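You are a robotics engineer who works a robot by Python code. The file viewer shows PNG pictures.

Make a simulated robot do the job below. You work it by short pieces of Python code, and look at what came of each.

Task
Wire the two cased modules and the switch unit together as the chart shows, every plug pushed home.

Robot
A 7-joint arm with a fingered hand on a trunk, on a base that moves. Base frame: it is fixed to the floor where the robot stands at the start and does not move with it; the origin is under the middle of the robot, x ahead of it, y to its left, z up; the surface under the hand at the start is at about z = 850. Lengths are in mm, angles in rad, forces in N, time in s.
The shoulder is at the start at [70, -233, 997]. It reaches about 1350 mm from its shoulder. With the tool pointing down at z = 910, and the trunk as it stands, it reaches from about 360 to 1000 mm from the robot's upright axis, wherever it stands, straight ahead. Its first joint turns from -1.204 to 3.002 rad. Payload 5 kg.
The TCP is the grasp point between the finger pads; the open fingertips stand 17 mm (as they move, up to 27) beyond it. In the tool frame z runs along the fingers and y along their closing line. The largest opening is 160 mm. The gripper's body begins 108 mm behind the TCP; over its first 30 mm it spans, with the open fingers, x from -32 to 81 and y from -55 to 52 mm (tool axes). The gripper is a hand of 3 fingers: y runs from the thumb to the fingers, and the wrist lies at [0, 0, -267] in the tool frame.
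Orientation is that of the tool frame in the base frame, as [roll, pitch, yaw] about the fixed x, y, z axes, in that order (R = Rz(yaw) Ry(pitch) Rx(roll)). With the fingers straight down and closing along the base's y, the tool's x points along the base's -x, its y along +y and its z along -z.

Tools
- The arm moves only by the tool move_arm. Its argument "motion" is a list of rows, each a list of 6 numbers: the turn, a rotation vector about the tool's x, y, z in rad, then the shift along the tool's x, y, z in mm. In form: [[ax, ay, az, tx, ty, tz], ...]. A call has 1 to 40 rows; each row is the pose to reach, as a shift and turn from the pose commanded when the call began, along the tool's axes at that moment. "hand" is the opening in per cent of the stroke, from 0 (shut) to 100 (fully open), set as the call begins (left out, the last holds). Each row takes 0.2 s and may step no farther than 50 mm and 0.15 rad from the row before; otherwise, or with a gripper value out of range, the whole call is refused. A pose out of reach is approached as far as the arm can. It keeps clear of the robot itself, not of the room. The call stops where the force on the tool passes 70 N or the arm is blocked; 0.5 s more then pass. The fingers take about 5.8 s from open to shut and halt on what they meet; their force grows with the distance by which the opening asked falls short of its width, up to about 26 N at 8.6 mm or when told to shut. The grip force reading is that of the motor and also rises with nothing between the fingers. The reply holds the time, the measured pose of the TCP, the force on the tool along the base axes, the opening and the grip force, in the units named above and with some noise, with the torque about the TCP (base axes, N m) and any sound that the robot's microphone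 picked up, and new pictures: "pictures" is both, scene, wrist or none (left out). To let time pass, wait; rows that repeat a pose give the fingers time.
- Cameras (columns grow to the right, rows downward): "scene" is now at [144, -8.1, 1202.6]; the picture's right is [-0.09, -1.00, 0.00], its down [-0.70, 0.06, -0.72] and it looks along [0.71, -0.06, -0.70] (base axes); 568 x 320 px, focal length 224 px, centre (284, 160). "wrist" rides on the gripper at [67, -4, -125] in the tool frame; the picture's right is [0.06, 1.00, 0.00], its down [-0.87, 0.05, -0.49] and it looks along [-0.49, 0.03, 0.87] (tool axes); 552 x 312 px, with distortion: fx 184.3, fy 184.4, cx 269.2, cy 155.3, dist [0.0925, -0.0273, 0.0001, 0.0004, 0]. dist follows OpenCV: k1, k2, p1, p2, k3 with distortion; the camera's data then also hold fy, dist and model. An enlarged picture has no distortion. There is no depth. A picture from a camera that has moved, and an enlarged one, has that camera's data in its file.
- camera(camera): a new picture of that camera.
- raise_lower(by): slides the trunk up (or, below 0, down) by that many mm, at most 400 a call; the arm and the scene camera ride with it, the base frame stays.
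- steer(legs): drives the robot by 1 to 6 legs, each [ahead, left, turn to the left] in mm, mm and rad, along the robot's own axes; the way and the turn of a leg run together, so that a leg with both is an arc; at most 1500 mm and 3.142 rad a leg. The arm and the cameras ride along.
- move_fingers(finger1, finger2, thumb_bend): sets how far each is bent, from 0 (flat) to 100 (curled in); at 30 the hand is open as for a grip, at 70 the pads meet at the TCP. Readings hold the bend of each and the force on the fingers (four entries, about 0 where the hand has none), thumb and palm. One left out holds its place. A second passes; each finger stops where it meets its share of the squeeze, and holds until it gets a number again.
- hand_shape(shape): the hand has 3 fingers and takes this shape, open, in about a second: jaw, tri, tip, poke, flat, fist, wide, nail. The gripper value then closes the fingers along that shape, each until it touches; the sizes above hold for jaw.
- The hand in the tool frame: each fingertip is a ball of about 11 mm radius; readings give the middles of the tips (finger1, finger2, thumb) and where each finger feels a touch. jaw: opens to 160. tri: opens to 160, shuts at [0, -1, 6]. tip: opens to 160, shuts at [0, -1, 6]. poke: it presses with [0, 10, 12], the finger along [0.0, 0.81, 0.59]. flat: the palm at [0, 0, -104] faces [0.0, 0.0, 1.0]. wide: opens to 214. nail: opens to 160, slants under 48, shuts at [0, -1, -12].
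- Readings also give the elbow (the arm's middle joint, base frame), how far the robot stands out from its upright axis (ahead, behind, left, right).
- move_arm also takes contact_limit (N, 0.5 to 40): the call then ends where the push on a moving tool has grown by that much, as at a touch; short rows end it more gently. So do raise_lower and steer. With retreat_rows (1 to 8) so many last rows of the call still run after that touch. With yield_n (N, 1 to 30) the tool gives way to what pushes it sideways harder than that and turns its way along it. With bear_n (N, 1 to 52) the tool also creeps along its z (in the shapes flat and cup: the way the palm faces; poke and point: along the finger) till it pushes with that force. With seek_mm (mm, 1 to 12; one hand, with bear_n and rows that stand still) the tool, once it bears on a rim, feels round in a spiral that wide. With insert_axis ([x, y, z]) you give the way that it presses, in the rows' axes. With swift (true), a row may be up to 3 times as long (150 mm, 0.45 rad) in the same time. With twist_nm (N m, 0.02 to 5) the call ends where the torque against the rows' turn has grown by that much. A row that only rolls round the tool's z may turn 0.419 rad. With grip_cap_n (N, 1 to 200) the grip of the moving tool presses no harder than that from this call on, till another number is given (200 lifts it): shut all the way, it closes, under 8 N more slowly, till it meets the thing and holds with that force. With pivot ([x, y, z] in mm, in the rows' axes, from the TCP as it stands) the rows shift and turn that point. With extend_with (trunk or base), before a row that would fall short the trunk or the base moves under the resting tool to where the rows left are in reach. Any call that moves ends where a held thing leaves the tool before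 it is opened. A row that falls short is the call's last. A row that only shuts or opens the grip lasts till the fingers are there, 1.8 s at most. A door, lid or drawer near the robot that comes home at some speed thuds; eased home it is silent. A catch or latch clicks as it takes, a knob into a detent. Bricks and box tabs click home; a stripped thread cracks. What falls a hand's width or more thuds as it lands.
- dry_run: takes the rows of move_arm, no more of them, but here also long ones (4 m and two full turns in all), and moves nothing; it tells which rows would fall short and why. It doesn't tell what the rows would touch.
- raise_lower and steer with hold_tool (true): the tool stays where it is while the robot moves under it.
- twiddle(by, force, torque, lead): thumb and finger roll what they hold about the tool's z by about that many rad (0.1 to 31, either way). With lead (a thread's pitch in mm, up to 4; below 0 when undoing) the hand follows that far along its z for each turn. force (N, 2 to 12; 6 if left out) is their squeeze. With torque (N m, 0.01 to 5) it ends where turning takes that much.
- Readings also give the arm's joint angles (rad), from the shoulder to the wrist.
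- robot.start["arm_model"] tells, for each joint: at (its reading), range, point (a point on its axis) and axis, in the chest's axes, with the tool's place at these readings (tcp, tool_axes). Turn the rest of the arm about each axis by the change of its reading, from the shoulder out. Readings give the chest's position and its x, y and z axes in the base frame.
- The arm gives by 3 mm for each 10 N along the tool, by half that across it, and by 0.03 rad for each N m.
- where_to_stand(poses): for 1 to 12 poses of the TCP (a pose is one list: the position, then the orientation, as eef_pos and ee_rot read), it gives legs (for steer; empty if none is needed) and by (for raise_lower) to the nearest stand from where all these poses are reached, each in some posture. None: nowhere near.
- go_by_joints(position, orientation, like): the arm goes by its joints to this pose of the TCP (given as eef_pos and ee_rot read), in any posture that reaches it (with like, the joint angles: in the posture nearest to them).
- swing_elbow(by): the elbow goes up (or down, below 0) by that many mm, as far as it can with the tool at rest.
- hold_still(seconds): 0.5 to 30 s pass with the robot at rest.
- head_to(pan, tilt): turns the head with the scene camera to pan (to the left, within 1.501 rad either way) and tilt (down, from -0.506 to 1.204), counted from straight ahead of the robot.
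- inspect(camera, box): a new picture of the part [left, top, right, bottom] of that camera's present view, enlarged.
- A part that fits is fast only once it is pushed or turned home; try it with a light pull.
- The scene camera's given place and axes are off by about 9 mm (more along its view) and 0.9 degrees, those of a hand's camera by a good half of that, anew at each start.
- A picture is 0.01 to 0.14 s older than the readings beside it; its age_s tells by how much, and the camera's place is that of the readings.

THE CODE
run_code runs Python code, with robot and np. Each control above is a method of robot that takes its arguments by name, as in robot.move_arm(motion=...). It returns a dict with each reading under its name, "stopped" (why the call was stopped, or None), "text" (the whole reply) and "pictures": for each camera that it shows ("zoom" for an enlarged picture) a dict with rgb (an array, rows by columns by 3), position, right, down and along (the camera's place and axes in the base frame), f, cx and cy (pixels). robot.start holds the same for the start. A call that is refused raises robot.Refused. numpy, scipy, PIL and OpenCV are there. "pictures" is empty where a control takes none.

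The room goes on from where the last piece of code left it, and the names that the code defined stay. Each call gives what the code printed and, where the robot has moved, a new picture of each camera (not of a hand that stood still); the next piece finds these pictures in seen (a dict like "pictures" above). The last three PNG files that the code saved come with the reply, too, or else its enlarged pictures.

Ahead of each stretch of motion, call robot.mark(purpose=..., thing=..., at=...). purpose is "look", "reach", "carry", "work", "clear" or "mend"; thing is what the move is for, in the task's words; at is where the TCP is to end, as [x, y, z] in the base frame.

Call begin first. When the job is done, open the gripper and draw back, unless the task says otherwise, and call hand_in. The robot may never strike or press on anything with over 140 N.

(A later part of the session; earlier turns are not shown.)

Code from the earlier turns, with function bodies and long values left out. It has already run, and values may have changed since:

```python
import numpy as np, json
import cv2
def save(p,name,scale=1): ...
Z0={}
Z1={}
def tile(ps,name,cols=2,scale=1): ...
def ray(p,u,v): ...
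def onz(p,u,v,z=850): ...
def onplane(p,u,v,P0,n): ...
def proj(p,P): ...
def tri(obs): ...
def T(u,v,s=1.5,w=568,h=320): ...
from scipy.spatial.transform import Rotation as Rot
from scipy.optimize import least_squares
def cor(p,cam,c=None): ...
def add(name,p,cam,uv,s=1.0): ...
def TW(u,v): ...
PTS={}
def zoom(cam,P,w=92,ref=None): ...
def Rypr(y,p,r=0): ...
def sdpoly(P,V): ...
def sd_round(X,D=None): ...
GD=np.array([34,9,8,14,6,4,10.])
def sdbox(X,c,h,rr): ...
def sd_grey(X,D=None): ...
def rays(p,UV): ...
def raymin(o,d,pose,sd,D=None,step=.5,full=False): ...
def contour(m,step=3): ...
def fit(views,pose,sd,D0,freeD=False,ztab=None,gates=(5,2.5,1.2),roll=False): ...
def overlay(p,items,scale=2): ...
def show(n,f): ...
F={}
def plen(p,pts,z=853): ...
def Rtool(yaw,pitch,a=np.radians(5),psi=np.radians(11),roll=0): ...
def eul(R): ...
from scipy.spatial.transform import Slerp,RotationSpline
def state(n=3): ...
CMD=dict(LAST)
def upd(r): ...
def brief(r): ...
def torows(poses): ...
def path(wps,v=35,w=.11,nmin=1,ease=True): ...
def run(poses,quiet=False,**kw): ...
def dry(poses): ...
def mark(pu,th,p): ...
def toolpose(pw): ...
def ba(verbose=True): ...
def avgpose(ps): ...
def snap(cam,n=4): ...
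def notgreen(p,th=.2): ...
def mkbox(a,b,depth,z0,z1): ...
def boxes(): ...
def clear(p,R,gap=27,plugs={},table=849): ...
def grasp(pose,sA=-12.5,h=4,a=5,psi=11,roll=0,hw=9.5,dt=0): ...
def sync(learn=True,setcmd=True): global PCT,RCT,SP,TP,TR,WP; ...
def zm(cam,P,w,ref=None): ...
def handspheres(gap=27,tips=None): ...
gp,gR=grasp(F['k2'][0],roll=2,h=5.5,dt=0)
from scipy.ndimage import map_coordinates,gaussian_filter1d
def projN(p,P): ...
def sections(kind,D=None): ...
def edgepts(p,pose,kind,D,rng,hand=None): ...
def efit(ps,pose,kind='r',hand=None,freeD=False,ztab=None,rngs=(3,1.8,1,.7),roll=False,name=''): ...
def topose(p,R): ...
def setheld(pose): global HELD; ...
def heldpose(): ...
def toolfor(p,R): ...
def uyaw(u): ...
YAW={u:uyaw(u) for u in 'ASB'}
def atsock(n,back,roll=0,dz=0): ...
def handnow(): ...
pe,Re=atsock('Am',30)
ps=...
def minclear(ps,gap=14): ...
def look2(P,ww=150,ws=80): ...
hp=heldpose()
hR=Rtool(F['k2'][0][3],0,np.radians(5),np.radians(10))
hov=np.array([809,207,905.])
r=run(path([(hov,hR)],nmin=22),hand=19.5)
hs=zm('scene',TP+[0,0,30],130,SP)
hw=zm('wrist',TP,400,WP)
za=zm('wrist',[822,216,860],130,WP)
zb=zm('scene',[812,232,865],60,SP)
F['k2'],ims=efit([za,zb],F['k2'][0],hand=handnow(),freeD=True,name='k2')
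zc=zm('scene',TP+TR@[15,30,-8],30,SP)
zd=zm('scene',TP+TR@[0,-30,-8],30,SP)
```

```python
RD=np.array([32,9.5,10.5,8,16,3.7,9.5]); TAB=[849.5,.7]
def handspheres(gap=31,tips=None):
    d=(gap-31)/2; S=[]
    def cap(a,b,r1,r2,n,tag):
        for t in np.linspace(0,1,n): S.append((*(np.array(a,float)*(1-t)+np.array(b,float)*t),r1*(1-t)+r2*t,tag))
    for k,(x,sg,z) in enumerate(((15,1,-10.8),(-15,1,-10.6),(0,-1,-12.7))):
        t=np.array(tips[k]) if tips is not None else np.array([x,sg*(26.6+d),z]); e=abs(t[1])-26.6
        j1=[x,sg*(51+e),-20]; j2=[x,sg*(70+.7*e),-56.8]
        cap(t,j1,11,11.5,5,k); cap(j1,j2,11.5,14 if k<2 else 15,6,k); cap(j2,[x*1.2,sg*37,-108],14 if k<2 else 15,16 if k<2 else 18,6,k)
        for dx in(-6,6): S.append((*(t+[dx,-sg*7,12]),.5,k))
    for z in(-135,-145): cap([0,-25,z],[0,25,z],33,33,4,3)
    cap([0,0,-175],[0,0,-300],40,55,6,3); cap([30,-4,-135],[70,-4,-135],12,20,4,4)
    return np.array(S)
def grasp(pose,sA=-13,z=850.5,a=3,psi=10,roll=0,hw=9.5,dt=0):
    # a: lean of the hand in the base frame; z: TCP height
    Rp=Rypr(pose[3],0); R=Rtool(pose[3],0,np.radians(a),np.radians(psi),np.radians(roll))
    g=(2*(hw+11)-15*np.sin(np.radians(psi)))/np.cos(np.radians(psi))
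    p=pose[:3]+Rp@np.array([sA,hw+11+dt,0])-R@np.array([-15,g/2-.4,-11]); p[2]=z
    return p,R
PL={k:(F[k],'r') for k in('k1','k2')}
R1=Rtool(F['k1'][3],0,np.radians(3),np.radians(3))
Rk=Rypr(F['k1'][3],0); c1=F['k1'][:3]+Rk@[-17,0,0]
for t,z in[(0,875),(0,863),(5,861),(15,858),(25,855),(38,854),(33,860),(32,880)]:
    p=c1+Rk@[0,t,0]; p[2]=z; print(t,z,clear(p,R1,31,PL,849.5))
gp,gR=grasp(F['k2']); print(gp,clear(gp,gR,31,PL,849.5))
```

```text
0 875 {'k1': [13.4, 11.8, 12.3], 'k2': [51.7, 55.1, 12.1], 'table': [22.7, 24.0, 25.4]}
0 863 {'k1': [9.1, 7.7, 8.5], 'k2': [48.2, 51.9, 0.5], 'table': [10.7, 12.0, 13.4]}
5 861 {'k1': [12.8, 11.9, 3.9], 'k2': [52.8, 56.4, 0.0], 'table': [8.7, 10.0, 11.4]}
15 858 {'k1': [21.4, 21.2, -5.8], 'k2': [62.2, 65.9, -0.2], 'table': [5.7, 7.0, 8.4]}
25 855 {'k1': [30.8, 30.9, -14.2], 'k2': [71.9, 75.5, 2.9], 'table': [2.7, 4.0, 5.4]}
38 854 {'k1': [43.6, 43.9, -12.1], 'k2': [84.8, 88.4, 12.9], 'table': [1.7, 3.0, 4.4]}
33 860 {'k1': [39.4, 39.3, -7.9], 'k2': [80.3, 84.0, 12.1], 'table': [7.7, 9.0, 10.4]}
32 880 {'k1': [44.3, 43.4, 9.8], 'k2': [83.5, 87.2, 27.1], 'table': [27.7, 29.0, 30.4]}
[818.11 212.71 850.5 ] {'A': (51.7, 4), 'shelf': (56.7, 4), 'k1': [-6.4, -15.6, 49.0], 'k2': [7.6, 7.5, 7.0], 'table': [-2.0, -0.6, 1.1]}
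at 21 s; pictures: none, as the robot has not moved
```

```python
gp,gR=grasp(F['k2'],a=3,roll=2.5,z=851)
w=[]
for t,z in[(2,882),(5,866),(15,861),(28,857),(41,856.5),(36,864),(30,884)]:
    p=c1+Rk@[0,t,0]; p[2]=z; w.append((p,R1))
w.append((gp+[0,0,30],gR))
ps=path(w,v=11); print(len(ps))
mark('mend','black lead: part its two plugs',gp+[0,0,30])
r=run(ps); sync()
za=zm('wrist',[812,240,860],260,WP); zb=zm('scene',[800,250,865],80,SP)
tile([overlay(za,list(PL.values())),overlay(zb,list(PL.values()))],'a.png',1)
```

```text
23
t 25.9 stop: None pos [818.1, 211.0, 881.0] F [0.5, 0.2, 0.3] T [0.0, -0.02, 0.03] gap 30.6 grip 0.1
  ff [0.0, 0.1, 0.0, 0.0, 0.0, 0.1] tips [[15.0, 26.0, -10.9], [-15.2, 26.7, -10.3], [0.2, -26.7, -13.4]] bend [67.0, 67.0, 53.0] q [2.281, -0.113, -2.217, 1.353, -0.915, 0.808, 0.956]
  > joints allow a turn about the tool's z of: [2.269, -4.189]
  meas-cmd [ 0.2  -2.19  0.  ] [-0.24  0.12 -0.14]
tool [817.29 211.75 881.11] -cmd [-0.61 -1.44  0.11] [-0.3   0.15 -0.14]
at 26 s; pictures: scene, wrist, a.png
```

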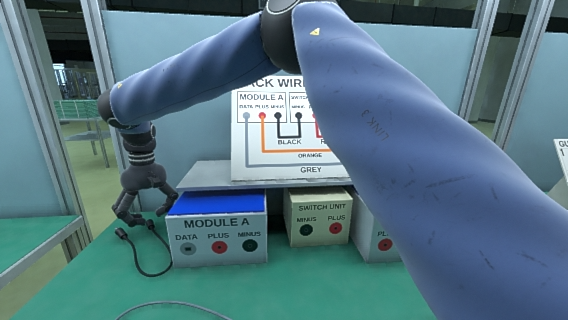

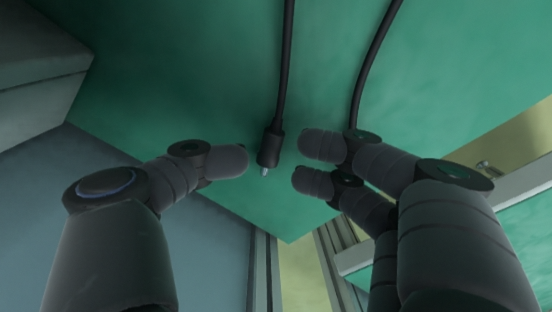

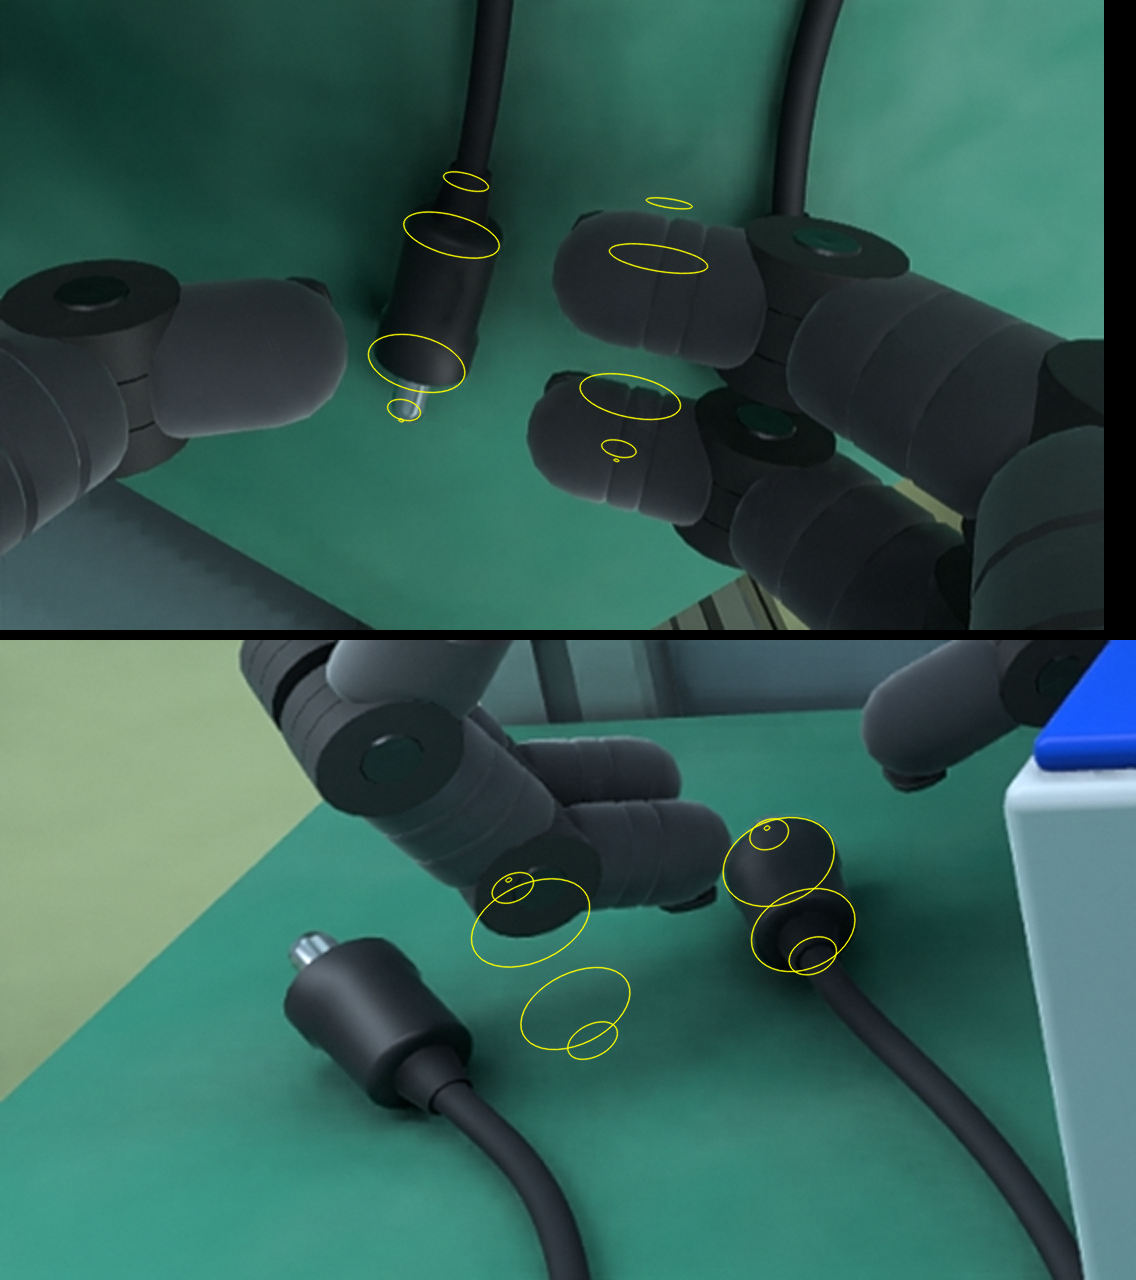

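```python
za=zm('wrist',F['k2'][:3]-[14,6,0],140,WP)
F['k2'],ims=efit([za,zb],F['k2'],hand=handnow(),name='k2')
a=onz(zb,352/2,(990-640)/2,864); b=onz(zb,420/2,(1065-640)/2,859)
F['k1'],_=efit([zb],np.r_[a,np.arctan2(*(a-b)[[1,0]]),.17,0],ztab=849.5,name='k1')
PL={k:(F[k],'r') for k in('k1','k2')}
gp,gR=grasp(F['k2'],a=3,roll=2.5,z=851); print(gp,clear(gp,gR,31,PL,849.5))
mark('reach','first plug of the black lead',gp)
r=run(path([(gp+[0,0,2],gR)],v=12),quiet=True)
r=run([(CMD['p'],CMD['R'])]*2,bear_n=3)
r=run([(CMD['p'],CMD['R'])]*6,bear_n=3,hand=0,grip_cap_n=6)
sync()
za,zb=look2(F['k2'][:3]-[14,6,0],170,60)
po,ims=efit([za,zb],F['k2'],hand=handnow()); tile(ims,'a.png',1); setheld(po)
```

```text
k2 [837.23 222.36 859.92] [23.96 -0.04  0.  ] [32.   9.5 10.5  8.  16.   3.7  9.5] 0.32 [174, 156]
k1 [801.33 290.1  864.79] [41.73 11.19 -0.  ] [32.   9.5 10.5  8.  16.   3.7  9.5] 0.16 [153]
[815.58 212.32 851.  ] {'A': (45.7, 4), 'shelf': (51.4, 4), 'k1': [8.0, 2.3, 75.2], 'k2': [7.6, 7.6, 6.8], 'table': [-0.8, 0.8, 0.7]}
t 27.8 stop: None pos [815.3, 213.1, 849.9] F [-1.2, -1.1, -0.3] T [-0.03, 0.01, -0.02] gap 30.6 grip 0.1
  ff [0.0, 0.0, 0.0, 0.0, 0.0, 0.0] tips [[15.0, 26.0, -10.9], [-15.2, 26.7, -10.3], [0.2, -26.7, -13.4]] bend [67.0, 67.0, 53.0] q [2.244, -0.101, -2.208, 1.381, -0.901, 0.752, 0.967]
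  > mean force: [0.11, 0.29, 0.35]
  > joints allow a turn about the tool's z of: [2.269, -4.189]
  meas-cmd [0. 0. 0.] [0.15 0.04 0.01]
t 30.8 stop: None pos [815.3, 212.6, 849.4] F [-1.0, 1.0, 2.1] T [0.02, -0.01, 0.02] gap 11.4 grip 6.2
  ff [2.9, 4.4, 0.0, 0.0, 6.5, 0.0] tips [[14.7, 15.3, -11.6], [-14.7, 14.7, -11.8], [0.8, -19.6, -12.6]] bend [73.0, 72.0, 57.0] q [2.243, -0.099, -2.208, 1.381, -0.901, 0.75, 0.967]
  > mean force: [0.15, 0.83, 2.65]
  > touch: [[14.9, 6.0, -10.4], [-13.5, 6.6, -10.0], [-2.1, -10.1, -12.9]]
  > joints allow a turn about the tool's z of: [2.269, -4.189]
  meas-cmd [0. 0. 0.] [0.15 0.04 0.01]
tool [816.53 212.91 849.53] -cmd [1.23 0.31 0.13] [ 0.19 -0.01  0.  ]
 [839.7  221.84 858.93] [23.77 -0.85  0.  ] [32.   9.5 10.5  8.  16.   3.7  9.5] 0.29 [100, 69]
in hand [-24.75  -5.19  -8.1 ] [-0.98 -0.18  0.07]
at 31 s; pictures: scene, wrist, a.png
```

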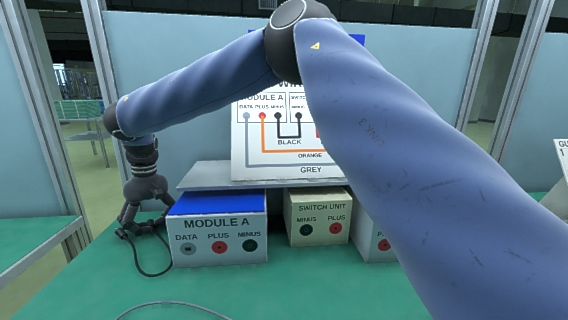

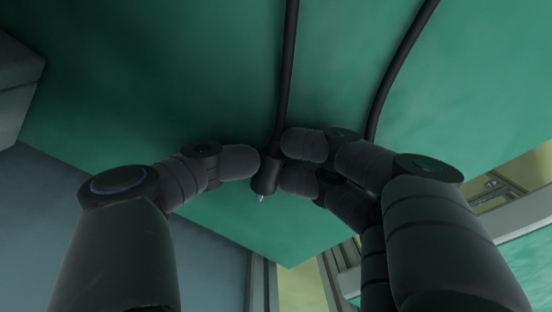

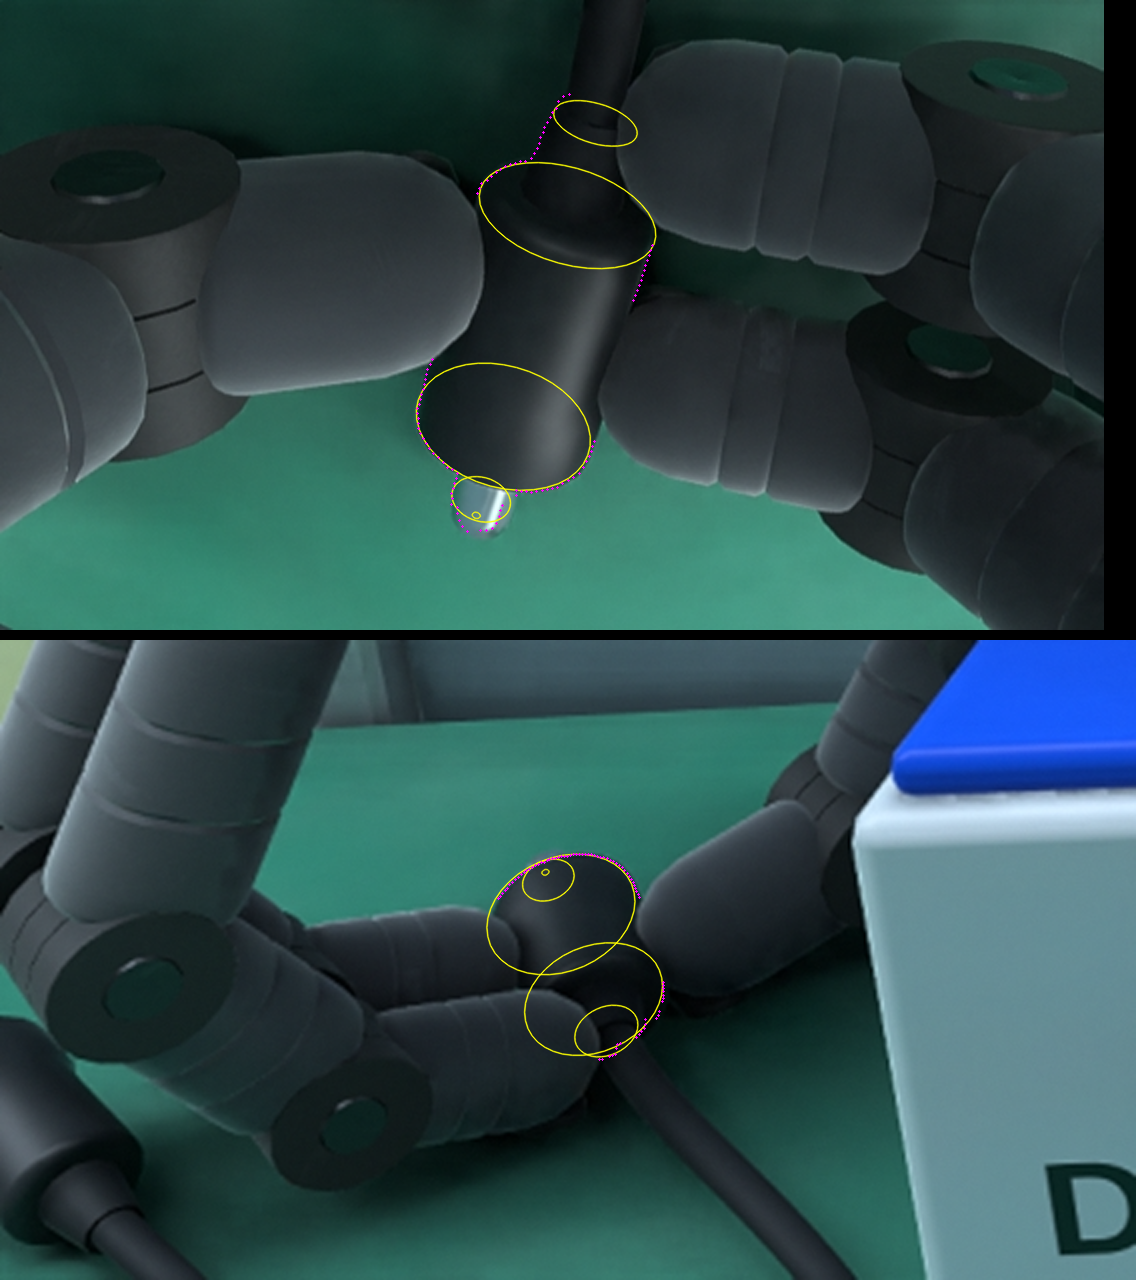

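```python
pe,Re=atsock('Am',30); print(pe,clear(*atsock('Am',0),12))
mid=Slerp([0,1],Rot.from_matrix([TR,Re]))
def withlift(wps,n=3,**kw):
    c=dict(CMD); l=[(c['p']+[0,0,8.*k],c['R']) for k in range(1,n+1)]
    CMD['p']=l[-1][0]; ps=path(wps,**kw); CMD.update(c); return l+ps
ps=withlift([([790,220,915],mid(.1).as_matrix()),([650,250,945],mid(.5).as_matrix()),([530,175,935],mid(.85).as_matrix()),([520,30,908],Re),(pe,Re)],v=32)
print(len(ps),minclear(ps))
mark('carry','first plug of the black lead to module A MINUS',pe)
r=run(ps); sync()
def checkheld(sock=None,ww=170,ws=80,sethand=True,views='ws'):
    global za,zb,po
    hp=heldpose(); za,zb=look2(hp[:3],ww,ws); vs=[p for p,c in zip((za,zb),'ws') if c in views]
    po,ims=efit(vs,hp,hand=handnow()); print('moved in hand',Rypr(*hp[3:]).T@(po[:3]-hp[:3]),np.degrees(po[3:]-hp[3:]))
    if sock:
        for im,p in zip(ims,vs): cv2.drawMarker(im,tuple(int(x) for x in proj(p,PTS[sock])*2),(0,255,255),cv2.MARKER_CROSS,8)
    tile(ims,'a.png',1)
checkheld('Am')
```

```text
[546.93 -52.4  893.49] {'A': (4.6, 1), 'table': [41.5, 43.6, 43.9]}
25 [46.0, 46.1, 45.3, 45.8, 48.2, 54.9, 99, 99, 99, 99, 58.9, 47.1, 47.8, 99, 99, 99, 99, 99, 99, 99, 99, 53.7, 43.7, 37.0, 34.8]
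t 36.1 stop: None pos [547.1, -52.4, 892.0] F [-0.3, 0.3, -0.3] T [0.0, -0.03, -0.04] gap 10.9 grip 5.6
  ff [2.5, 3.7, 0.0, 0.0, 6.5, 0.1] tips [[14.3, 15.4, -11.4], [-14.8, 15.8, -10.6], [0.8, -19.6, -12.6]] bend [73.0, 72.0, 57.0] q [2.405, 0.506, -1.929, 2.278, -1.126, 0.511, 1.754]
  > touch: [[14.9, 6.3, -9.9], [-13.7, 7.0, -9.8], [-2.0, -11.1, -11.6]]
  > joints allow a turn about the tool's z of: [1.222, -4.712]
  meas-cmd [ 0.17  0.   -1.49] [-0.14  0.09  0.09]
tool [546.78 -52.76 892.55] -cmd [-0.15 -0.36 -0.94] [-0.2   0.17  0.18]
 [563.86 -58.55 908.58] [-8.71  2.88 -0.22] [32.   9.5 10.5  8.  16.   3.7  9.5] 0.37 [77, 100]
moved in hand [-6.94 -2.03  6.3 ] [-0.03  3.02 -0.  ]
at 36 s; pictures: scene, wrist, a.png
```

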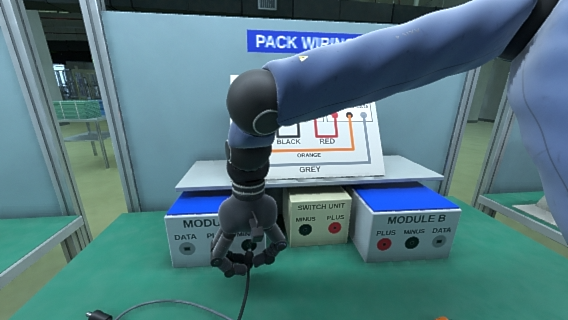

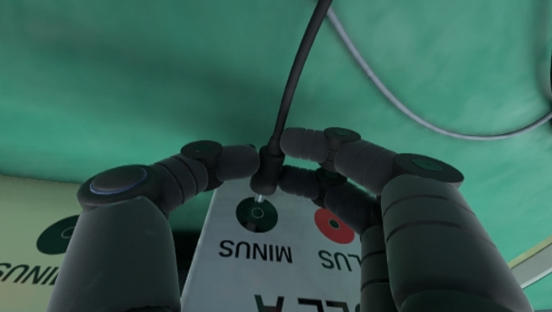

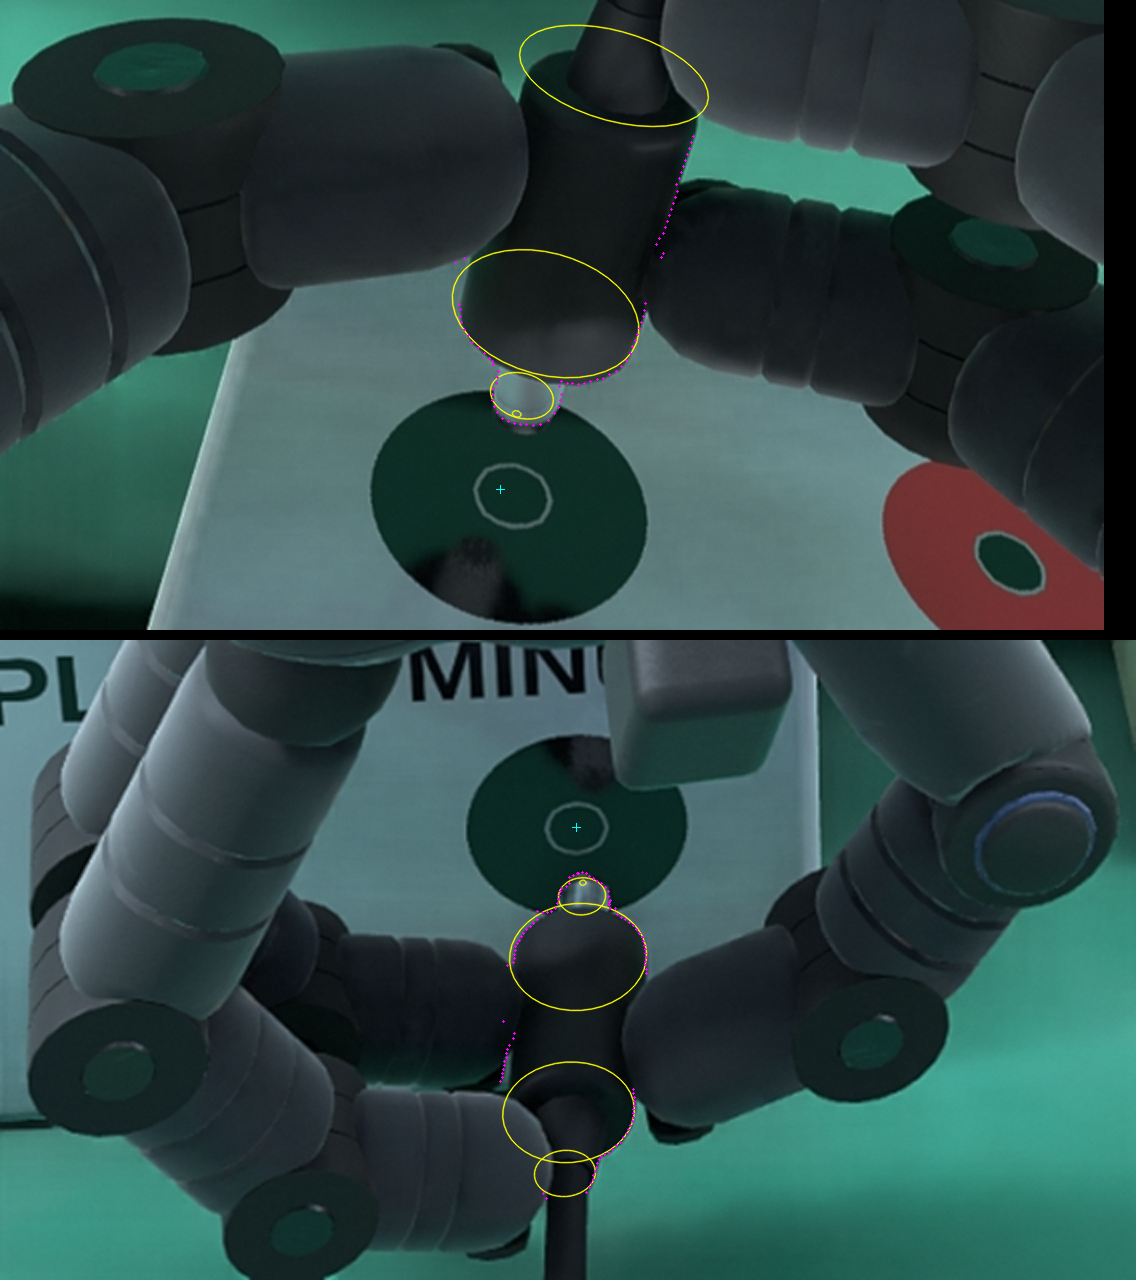

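```python
def hfit(ps,pose,kind='r',rngs=(2.5,1.5,.9,.6),spitch=2.,name=''):
    # fit of a held plug: its height between the fingertips is kept
    D=RD if kind=='r' else GD; sd=sd_round if kind=='r' else sd_grey; p0=np.array(pose,float); pose=p0.copy(); H=handnow()
    gpt=lambda x:x[:3]+Rypr(*x[3:])@[-20,0,0]
    for g in rngs:
        V=[(p,edgepts(p,pose,kind,D,g,H)) for p in ps]; RY=[rays(p,uv) for p,uv in V if len(uv)>3]
        def res(x):
            e=TR.T@(gpt(x)-gpt(p0))
            return np.concatenate([raymin(o,d,x,sd,D) for o,d in RY]+[[e[2]*.5]*40,e[:2]*.05,[np.degrees(x[4]-p0[4])/spitch*.15]*10,[(x[5]-p0[5])*(100 if kind=='r' else 3)]*4])
        s=least_squares(res,pose,loss='soft_l1',f_scale=.3,x_scale=[1,1,1,.03,.03,.03],max_nfev=25); pose=s.x
    print(name,'held',pose[:3],np.degrees(pose[3:]),'moved',Rypr(*p0[3:]).T@(pose[:3]-p0[:3]),np.degrees(pose[3:]-p0[3:]),'rms',np.sqrt(np.mean(s.fun**2)).round(2))
    ims=[]
    for p,uv in V:
        im=overlay(p,[(pose,kind)])
        for u in uv: cv2.circle(im,tuple(int(x) for x in u*2),1,(255,0,255),-1)
        ims.append(im)
    return pose,ims
RING=[18.]
def findsock(p,n,free=False,guess=None):
    # fit the painted ring's rim; gives the centre's pixel and 3D place on z of the socket
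    R=Rypr(YAW[n[0]],0); c=np.array(PTS[n] if guess is None else guess,float); rad=RING[0]; a=np.linspace(0,2*np.pi,120,endpoint=False)
    im=np.log(cv2.GaussianBlur(p['rgb'].astype(np.float32),(0,0),.8)+25); H,Wd=im.shape[:2]; c0=c.copy(); x=np.array([0,0,rad])
    for g in(5,2.5,1.2):
        s=np.arange(-g,g,.1); U=np.stack([np.cos(a),np.sin(a)],1); Q=x[:2]+U[:,None]*(x[2]+s)[None,:,None]
        uv=projN(p,c0+Q@R[:,1:].T)-.5; ok=((uv[...,0]>1)&(uv[...,0]<Wd-2)&(uv[...,1]>1)&(uv[...,1]<H-2)).all(1)
        pr=np.stack([map_coordinates(im[...,ch],[uv[...,1],uv[...,0]],order=1,mode='nearest') for ch in range(3)],-1)
        gr=np.linalg.norm(gaussian_filter1d(pr,2,axis=1,order=1),axis=-1); i=gr.argmax(1); ok&=(i>1)&(i<len(s)-2); E=Q[np.arange(len(a)),i][ok]
        best=None; rng=np.random.default_rng(0)
        for _ in range(300):
            e=E[rng.choice(len(E),3,replace=False)]
            try: cc=np.linalg.solve(2*(e[1:]-e[0]),(e[1:]**2).sum(1)-(e[0]**2).sum())
            except: continue
            rr=np.linalg.norm(e[0]-cc)
            if abs(rr-rad)>2.5: continue
            inl=abs(np.linalg.norm(E-cc,axis=1)-rr)<.3
            if best is None or inl.sum()>best[0].sum(): best=(inl,np.r_[cc,rr])
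        x=least_squares(lambda x:np.linalg.norm(E[best[0]]-x[:2],axis=1)-x[2],best[1]).x
    c=c0+R[:,1:]@x[:2]; print(n,'ring off',x[:2],'radius',x[2].round(2),'inliers',best[0].sum())
    return projN(p,c),c,x[2]
za=zm('wrist',heldpose()[:3],230,WP)
po,ims=hfit([za],heldpose())
uvw,cw,rw=findsock(za,'Am'); uvs,cs,rs=findsock(zb,'Am')
for k,ns in dict(A=['Ad','Ap','Am'],SW=['Sm','Sp'],B=['Bp','Bm','Bd']).items():
    for n in ns: findsock(cor(Z0[k],'scene'),n); findsock(cor(Z1[k],'scene'),n)
tile(ims+[overlay(zb,[(po,'r')])],'a.png',1)
```

```text
held [570.75 -57.78 902.94] [-8.71  1.98 -0.22] moved [-0.23 -0.22  0.68] [-0.03  2.12  0.  ] rms 0.24
Am ring off [1.54 0.99] radius 18.01 inliers 112
Am ring off [-0.16  0.08] radius 17.97 inliers 97
Ad ring off [-0.13  0.15] radius 18.07 inliers 120
Ad ring off [-0.12  0.07] radius 18.09 inliers 120
Ap ring off [-0.13  0.09] radius 17.93 inliers 120
Ap ring off [-0.14  0.06] radius 17.95 inliers 120
Am ring off [-0.15  0.01] radius 17.89 inliers 120
Am ring off [-0.2  0.1] radius 17.89 inliers 120
Sm ring off [-0.16 -0.14] radius 17.86 inliers 120
Sm ring off [-0.17  0.14] radius 17.85 inliers 120
Sp ring off [ 0.17 -0.11] radius 17.93 inliers 120
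Sp ring off [0.16 0.24] radius 17.93 inliers 120
Bp ring off [0.21 0.23] radius 18.06 inliers 120
Bp ring off [0.25 0.37] radius 18.09 inliers 120
Bm ring off [-0.01 -0.08] radius 17.96 inliers 120
Bm ring off [0.04 0.23] radius 17.99 inliers 120
Bd ring off [0.21 0.03] radius 18.18 inliers 120
Bd ring off [0.29 0.51] radius 18.15 inliers 120
at 36 s; pictures: a.png
```

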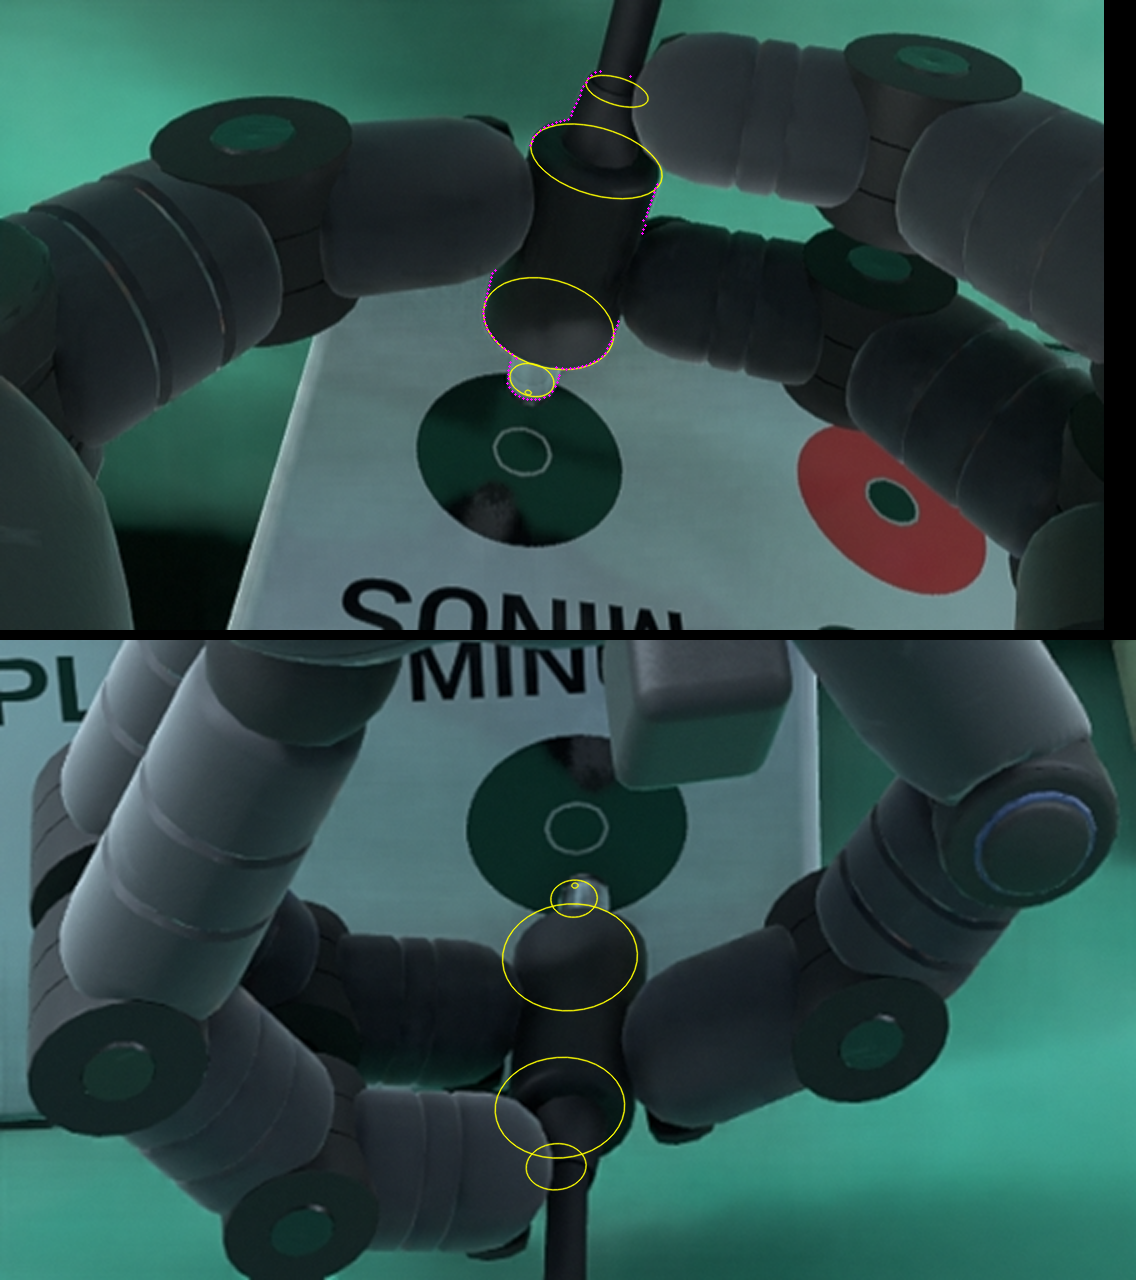

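```python
SK={}
def locate(p,n):
    uv,c,rad=findsock(p,n,guess=SK.get(n)); SK[n]=p['position']+(c-p['position'])*18/rad; print(n,'at',SK[n],SK[n]-PTS[n]); return SK[n]
def atsock(n,back,roll=0,dz=0,pitch=0,dy=0):
    R=Rypr(YAW[n[0]],0); Rp=Rypr(YAW[n[0]],np.radians(pitch),np.radians(roll))
    tip=SK.get(n,PTS[n])+R@[13-back,dy,dz]
    return toolfor(tip-Rp[:,0]*13,Rp)
def rel(n,po):
    R=Rypr(YAW[n[0]],0); print('front vs socket',R.T@(po[:3]-SK[n]),'pin',R.T@(po[:3]+Rypr(*po[3:])[:,0]*13-SK[n]),'yaw,pitch,roll',np.degrees(po[3:]-[YAW[n[0]],0,0]))
setheld(po); locate(za,'Am'); rel('Am',po)
print(clear(*atsock('Am',0,pitch=1),11))
pe,Re=atsock('Am',20,pitch=1)
mark('work','first plug of the black lead into module A MINUS',atsock('Am',0,pitch=1)[0])
r=run(path([(pe,Re)],nmin=4),hand=0,grip_cap_n=13); sync()
def check(n,kind='r',ww=230,ws=80,loc=True):
    global za,zb,po
    hp=heldpose(); za,zb=look2(hp[:3],ww,ws); po,ims=hfit([za],hp,kind); setheld(po)
    if loc: locate(za,n)
    rel(n,po); cv2.drawMarker(ims[0],tuple(int(x) for x in proj(za,SK[n])*2),(0,255,255),cv2.MARKER_CROSS,8)
    tile(ims+[overlay(zb,[])],'a.png',1)
check('Am')
```

```text
in hand [-24.53  -5.34  -8.8 ] [-0.98 -0.18  0.03]
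Am ring off [1.54 0.99] radius 18.01 inliers 112
Am at [600.94 -60.46 904.29] [0.18 1.52 1.03]
front vs socket [-30.25  -2.01  -1.35] pin [-17.25  -1.98  -0.9 ] yaw,pitch,roll [ 0.15  1.98 -0.22]
{'A': (4.3, 1), 'table': [42.6, 44.1, 44.6]}
t 37.1 stop: None pos [556.3, -53.1, 895.2] F [-0.3, 1.0, 0.7] T [0.01, -0.01, 0.01] gap 10.5 grip 12.9
  ff [4.3, 5.9, 0.0, 0.1, 10.9, 0.0] tips [[14.8, 13.7, -11.7], [-14.8, 15.8, -10.6], [0.2, -18.9, -13.0]] bend [73.0, 73.0, 57.0] q [2.4, 0.506, -1.936, 2.25, -1.133, 0.527, 1.724]
  > touch: [[14.8, 6.0, -9.9], [-14.0, 7.4, -9.9], [-2.1, -11.1, -12.9]]
  > joints allow a turn about the tool's z of: [1.222, -4.712]
  meas-cmd [-0.76 -0.87  1.11] [-0.1  -0.15  0.07]
tool [557.15 -53.23 895.67] -cmd [ 0.09 -1.01  1.58] [-0.15 -0.25  0.03]
 held [581.71 -58.17 905.32] [-7.97 -0.05 -0.11] moved [ 0.44  0.25 -0.45] [ 0.86 -1.31 -0.  ] rms 0.17
in hand [-24.99  -5.19  -8.33] [-0.99 -0.16  0.05]
Am ring off [-0.12  0.93] radius 17.93 inliers 100
Am at [601.37 -60.55 904.81] [0.61 1.43 1.56]
front vs socket [-19.79  -0.67   0.5 ] pin [-6.79 -0.47  0.49] yaw,pitch,roll [ 0.89 -0.05 -0.11]
at 37 s; pictures: scene, wrist, a.png
```

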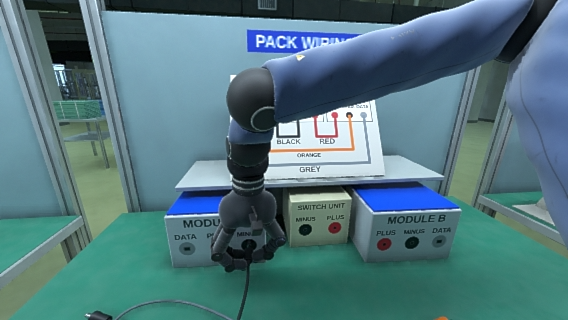

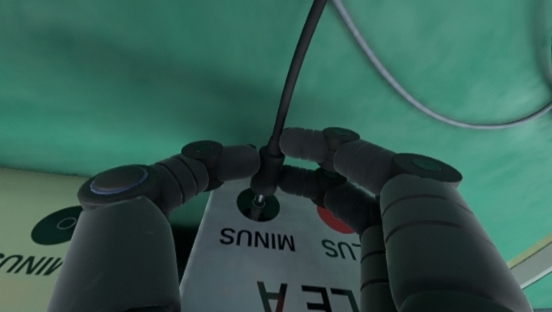

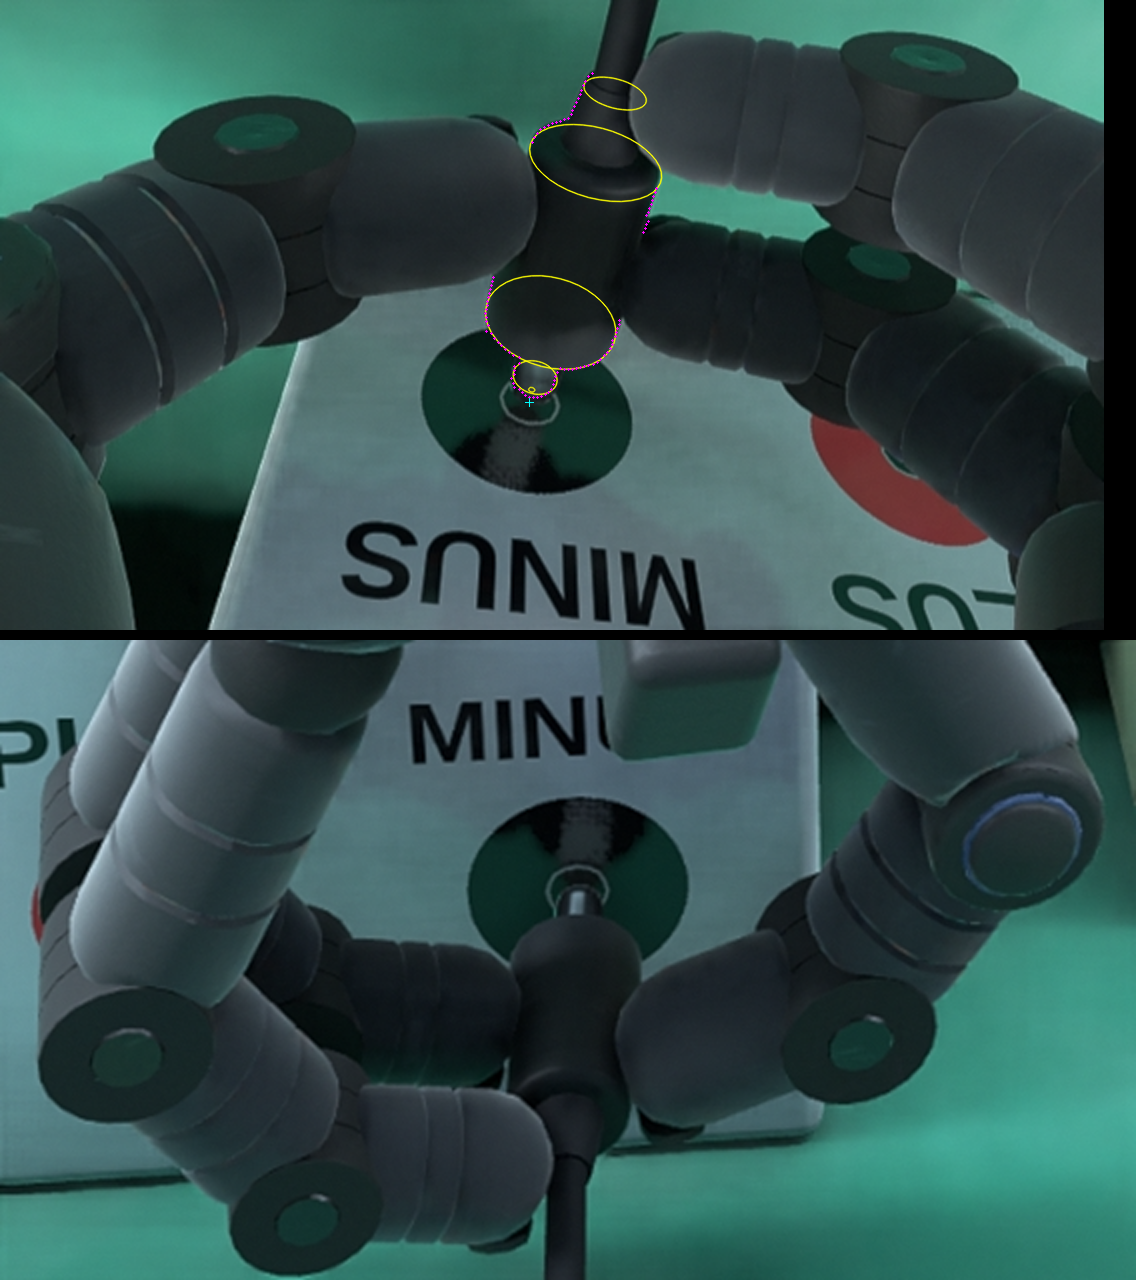

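```python
def push(n,frm,to,step=2.5,kw_at={},**kw):
    bs=np.linspace(frm,to,int(np.ceil(abs(frm-to)/step))+1)
    return run([atsock(n,b,**kw_at) for b in bs],**kw)
r=push('Am',18,-2,contact_limit=12); sync(); check('Am')
```

```text
t 39.4 stop: stopped in row 9: the force on the tool changed by as much as was asked; the commanded pose now lies on the row's line, as far along as the tool got pos [571.7, -53.2, 894.6] F [-2.0, -2.2, 1.2] T [0.03, 0.0, -0.12] gap 10.2 grip 12.0
  ff [5.0, 5.6, 0.0, 0.0, 13.0, 0.0] tips [[14.8, 13.7, -11.7], [-14.8, 15.8, -10.6], [0.2, -18.9, -13.0]] bend [73.0, 73.0, 57.0] q [2.386, 0.511, -1.941, 2.222, -1.138, 0.518, 1.709]
  > touch: [[15.0, 6.0, -10.8], [-13.9, 7.3, -9.6], [-1.8, -11.1, -12.1]]
  > joints allow a turn about the tool's z of: [1.222, -4.712]
  > stopped in row 9: the force on the tool changed by as much as was asked; the commanded pose now lies on the row's line, as far along as the tool got
  meas-cmd [0. 0. 0.] [0. 0. 0.]
tool [571.45 -54.25 895.13] -cmd [-0.25 -1.05  0.53] [-0.02  0.01  0.02]
 held [595.85 -59.89 904.02] [-8.52 -2.21  0.5 ] moved [-0.03 -0.26 -0.75] [ 0.29 -2.2  -0.  ] rms 0.28
in hand [-24.87  -5.47  -7.59] [-0.98 -0.16  0.09]
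Am ring off [-0.4  -0.51] radius 18.17 inliers 85
Am at [600.34 -61.01 905.3 ] [-0.41  0.97  2.05]
front vs socket [-4.61  0.42 -1.28] pin [ 8.38  0.5  -1.79] yaw,pitch,roll [ 0.35 -2.21  0.5 ]
at 39 s; pictures: scene, wrist, a.png
```

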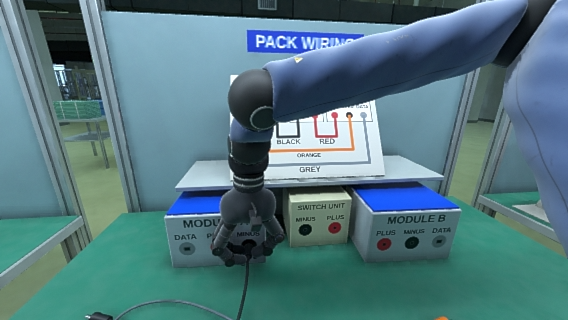

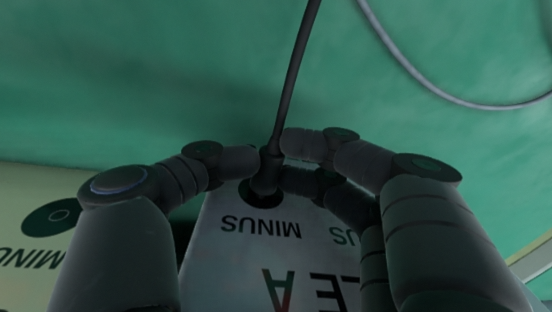

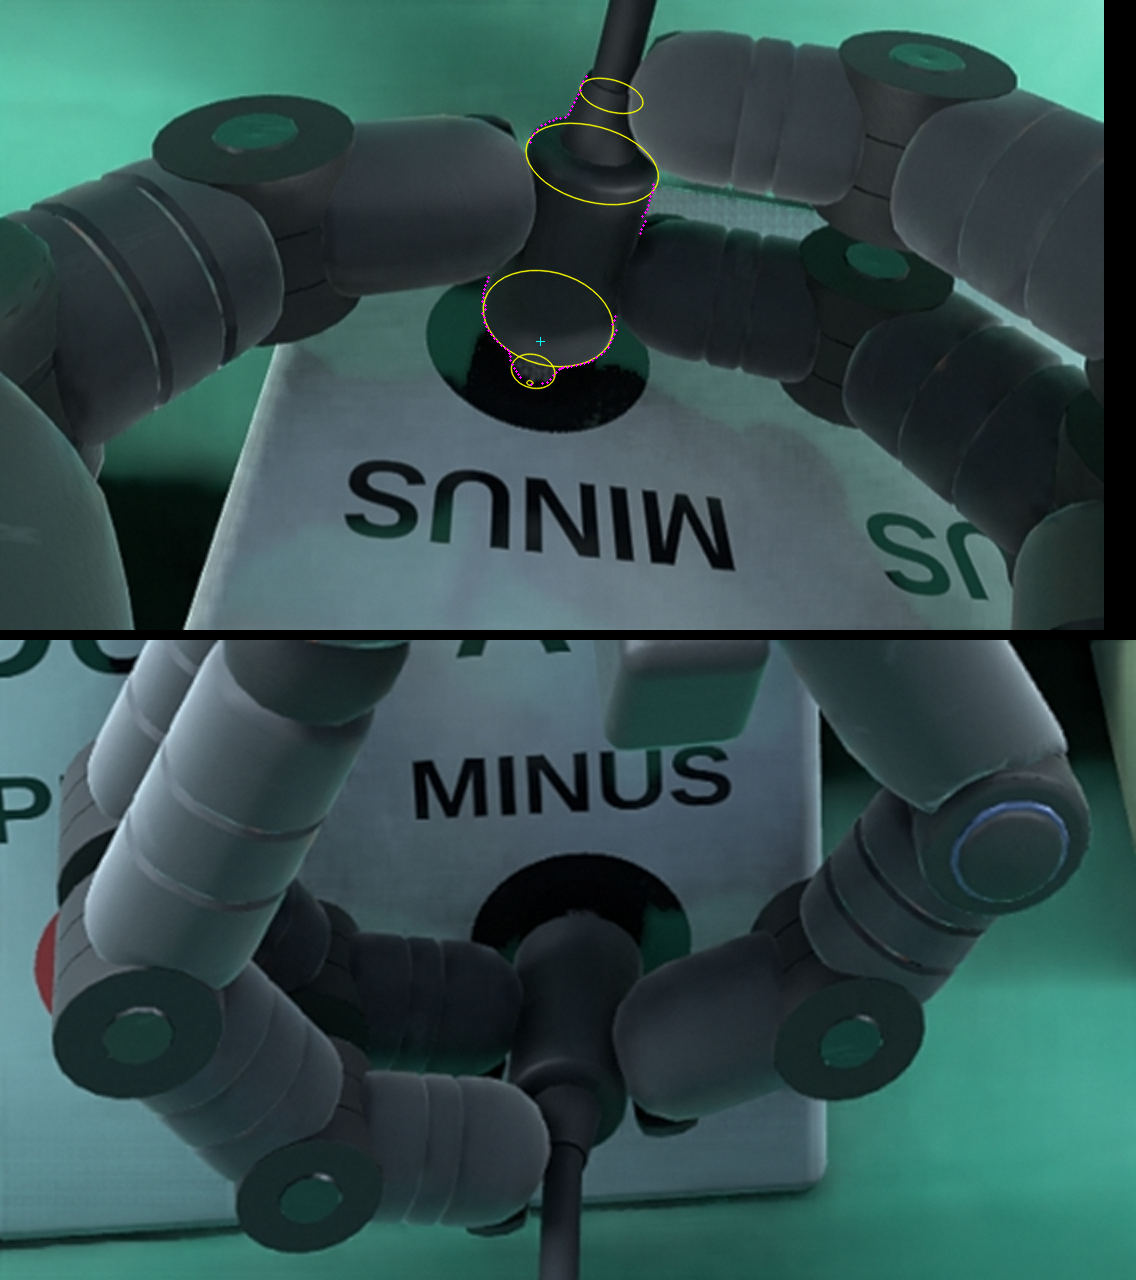

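```python
NOPIN=[False]
_edge=edgepts
def edgepts(p,pose,kind,D,rng,hand=None):
    uv=_edge(p,pose,kind,D,rng,hand)
    if NOPIN[0] and len(uv):
        o,d=rays(p,uv); _,X=raymin(o,d,pose,sd_round if kind=='r' else sd_grey,D,full=True); uv=uv[X[:,0]<1.2]
    return uv
def axial(n,d,step=1.,hold=0,**kw):
    ax=Rypr(YAW[n[0]],0)[:,0]; k=int(np.ceil(abs(d)/step)); ps=[(CMD['p']+ax*d*i/k,CMD['R']) for i in range(1,k+1)]
    return run(ps+ps[-1:]*hold,**kw)
HELD=(np.array([-24.99,-5.3,-8.33]),HELD[1]@Rypr(0,np.radians(2)))
NOPIN[0]=True
r=axial('Am',8,hold=2,contact_limit=28,hand=0,grip_cap_n=20); sync(setcmd=False); check('Am')
```

```text
t 41.5 stop: None pos [576.3, -56.1, 895.2] F [-14.9, -0.7, 1.2] T [0.01, -0.15, -0.11] gap 9.0 grip 19.9
  ff [8.5, 9.8, 0.0, 0.0, 21.3, 0.0] tips [[14.8, 13.7, -11.7], [-14.8, 15.8, -10.6], [0.2, -18.9, -13.0]] bend [73.0, 73.0, 57.0] q [2.381, 0.511, -1.946, 2.211, -1.143, 0.518, 1.695]
  > mean force: [-14.89, 0.4, 1.62]
  > touch: [[15.1, 6.1, -11.6], [-13.6, 7.1, -10.0], [-2.3, -10.3, -11.7]]
  > joints allow a turn about the tool's z of: [1.222, -4.712]
  > heard: snap
  meas-cmd [-3.05 -0.61  0.07] [-0.03 -0.12 -0.08]
tool [576.99 -54.98 895.35] -cmd [-2.36  0.51  0.22] [ 0.01 -0.03  0.12]
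 held [600.37 -59.99 905.3 ] [-8.94  0.84  0.51] moved [-1.16  0.28  0.3 ] [-0.53  1.02 -0.  ] rms 0.15
in hand [-23.91  -4.83  -8.68] [-0.99 -0.17  0.04]
Am ring off [0.66 0.39] radius 17.74 inliers 81
Am at [601.9  -60.25 904.12] [1.14 1.73 0.86]
front vs socket [-1.55  0.02  1.18] pin [11.45 -0.    1.38] yaw,pitch,roll [-0.08  0.84  0.51]
at 42 s; pictures: scene, wrist, a.png
```

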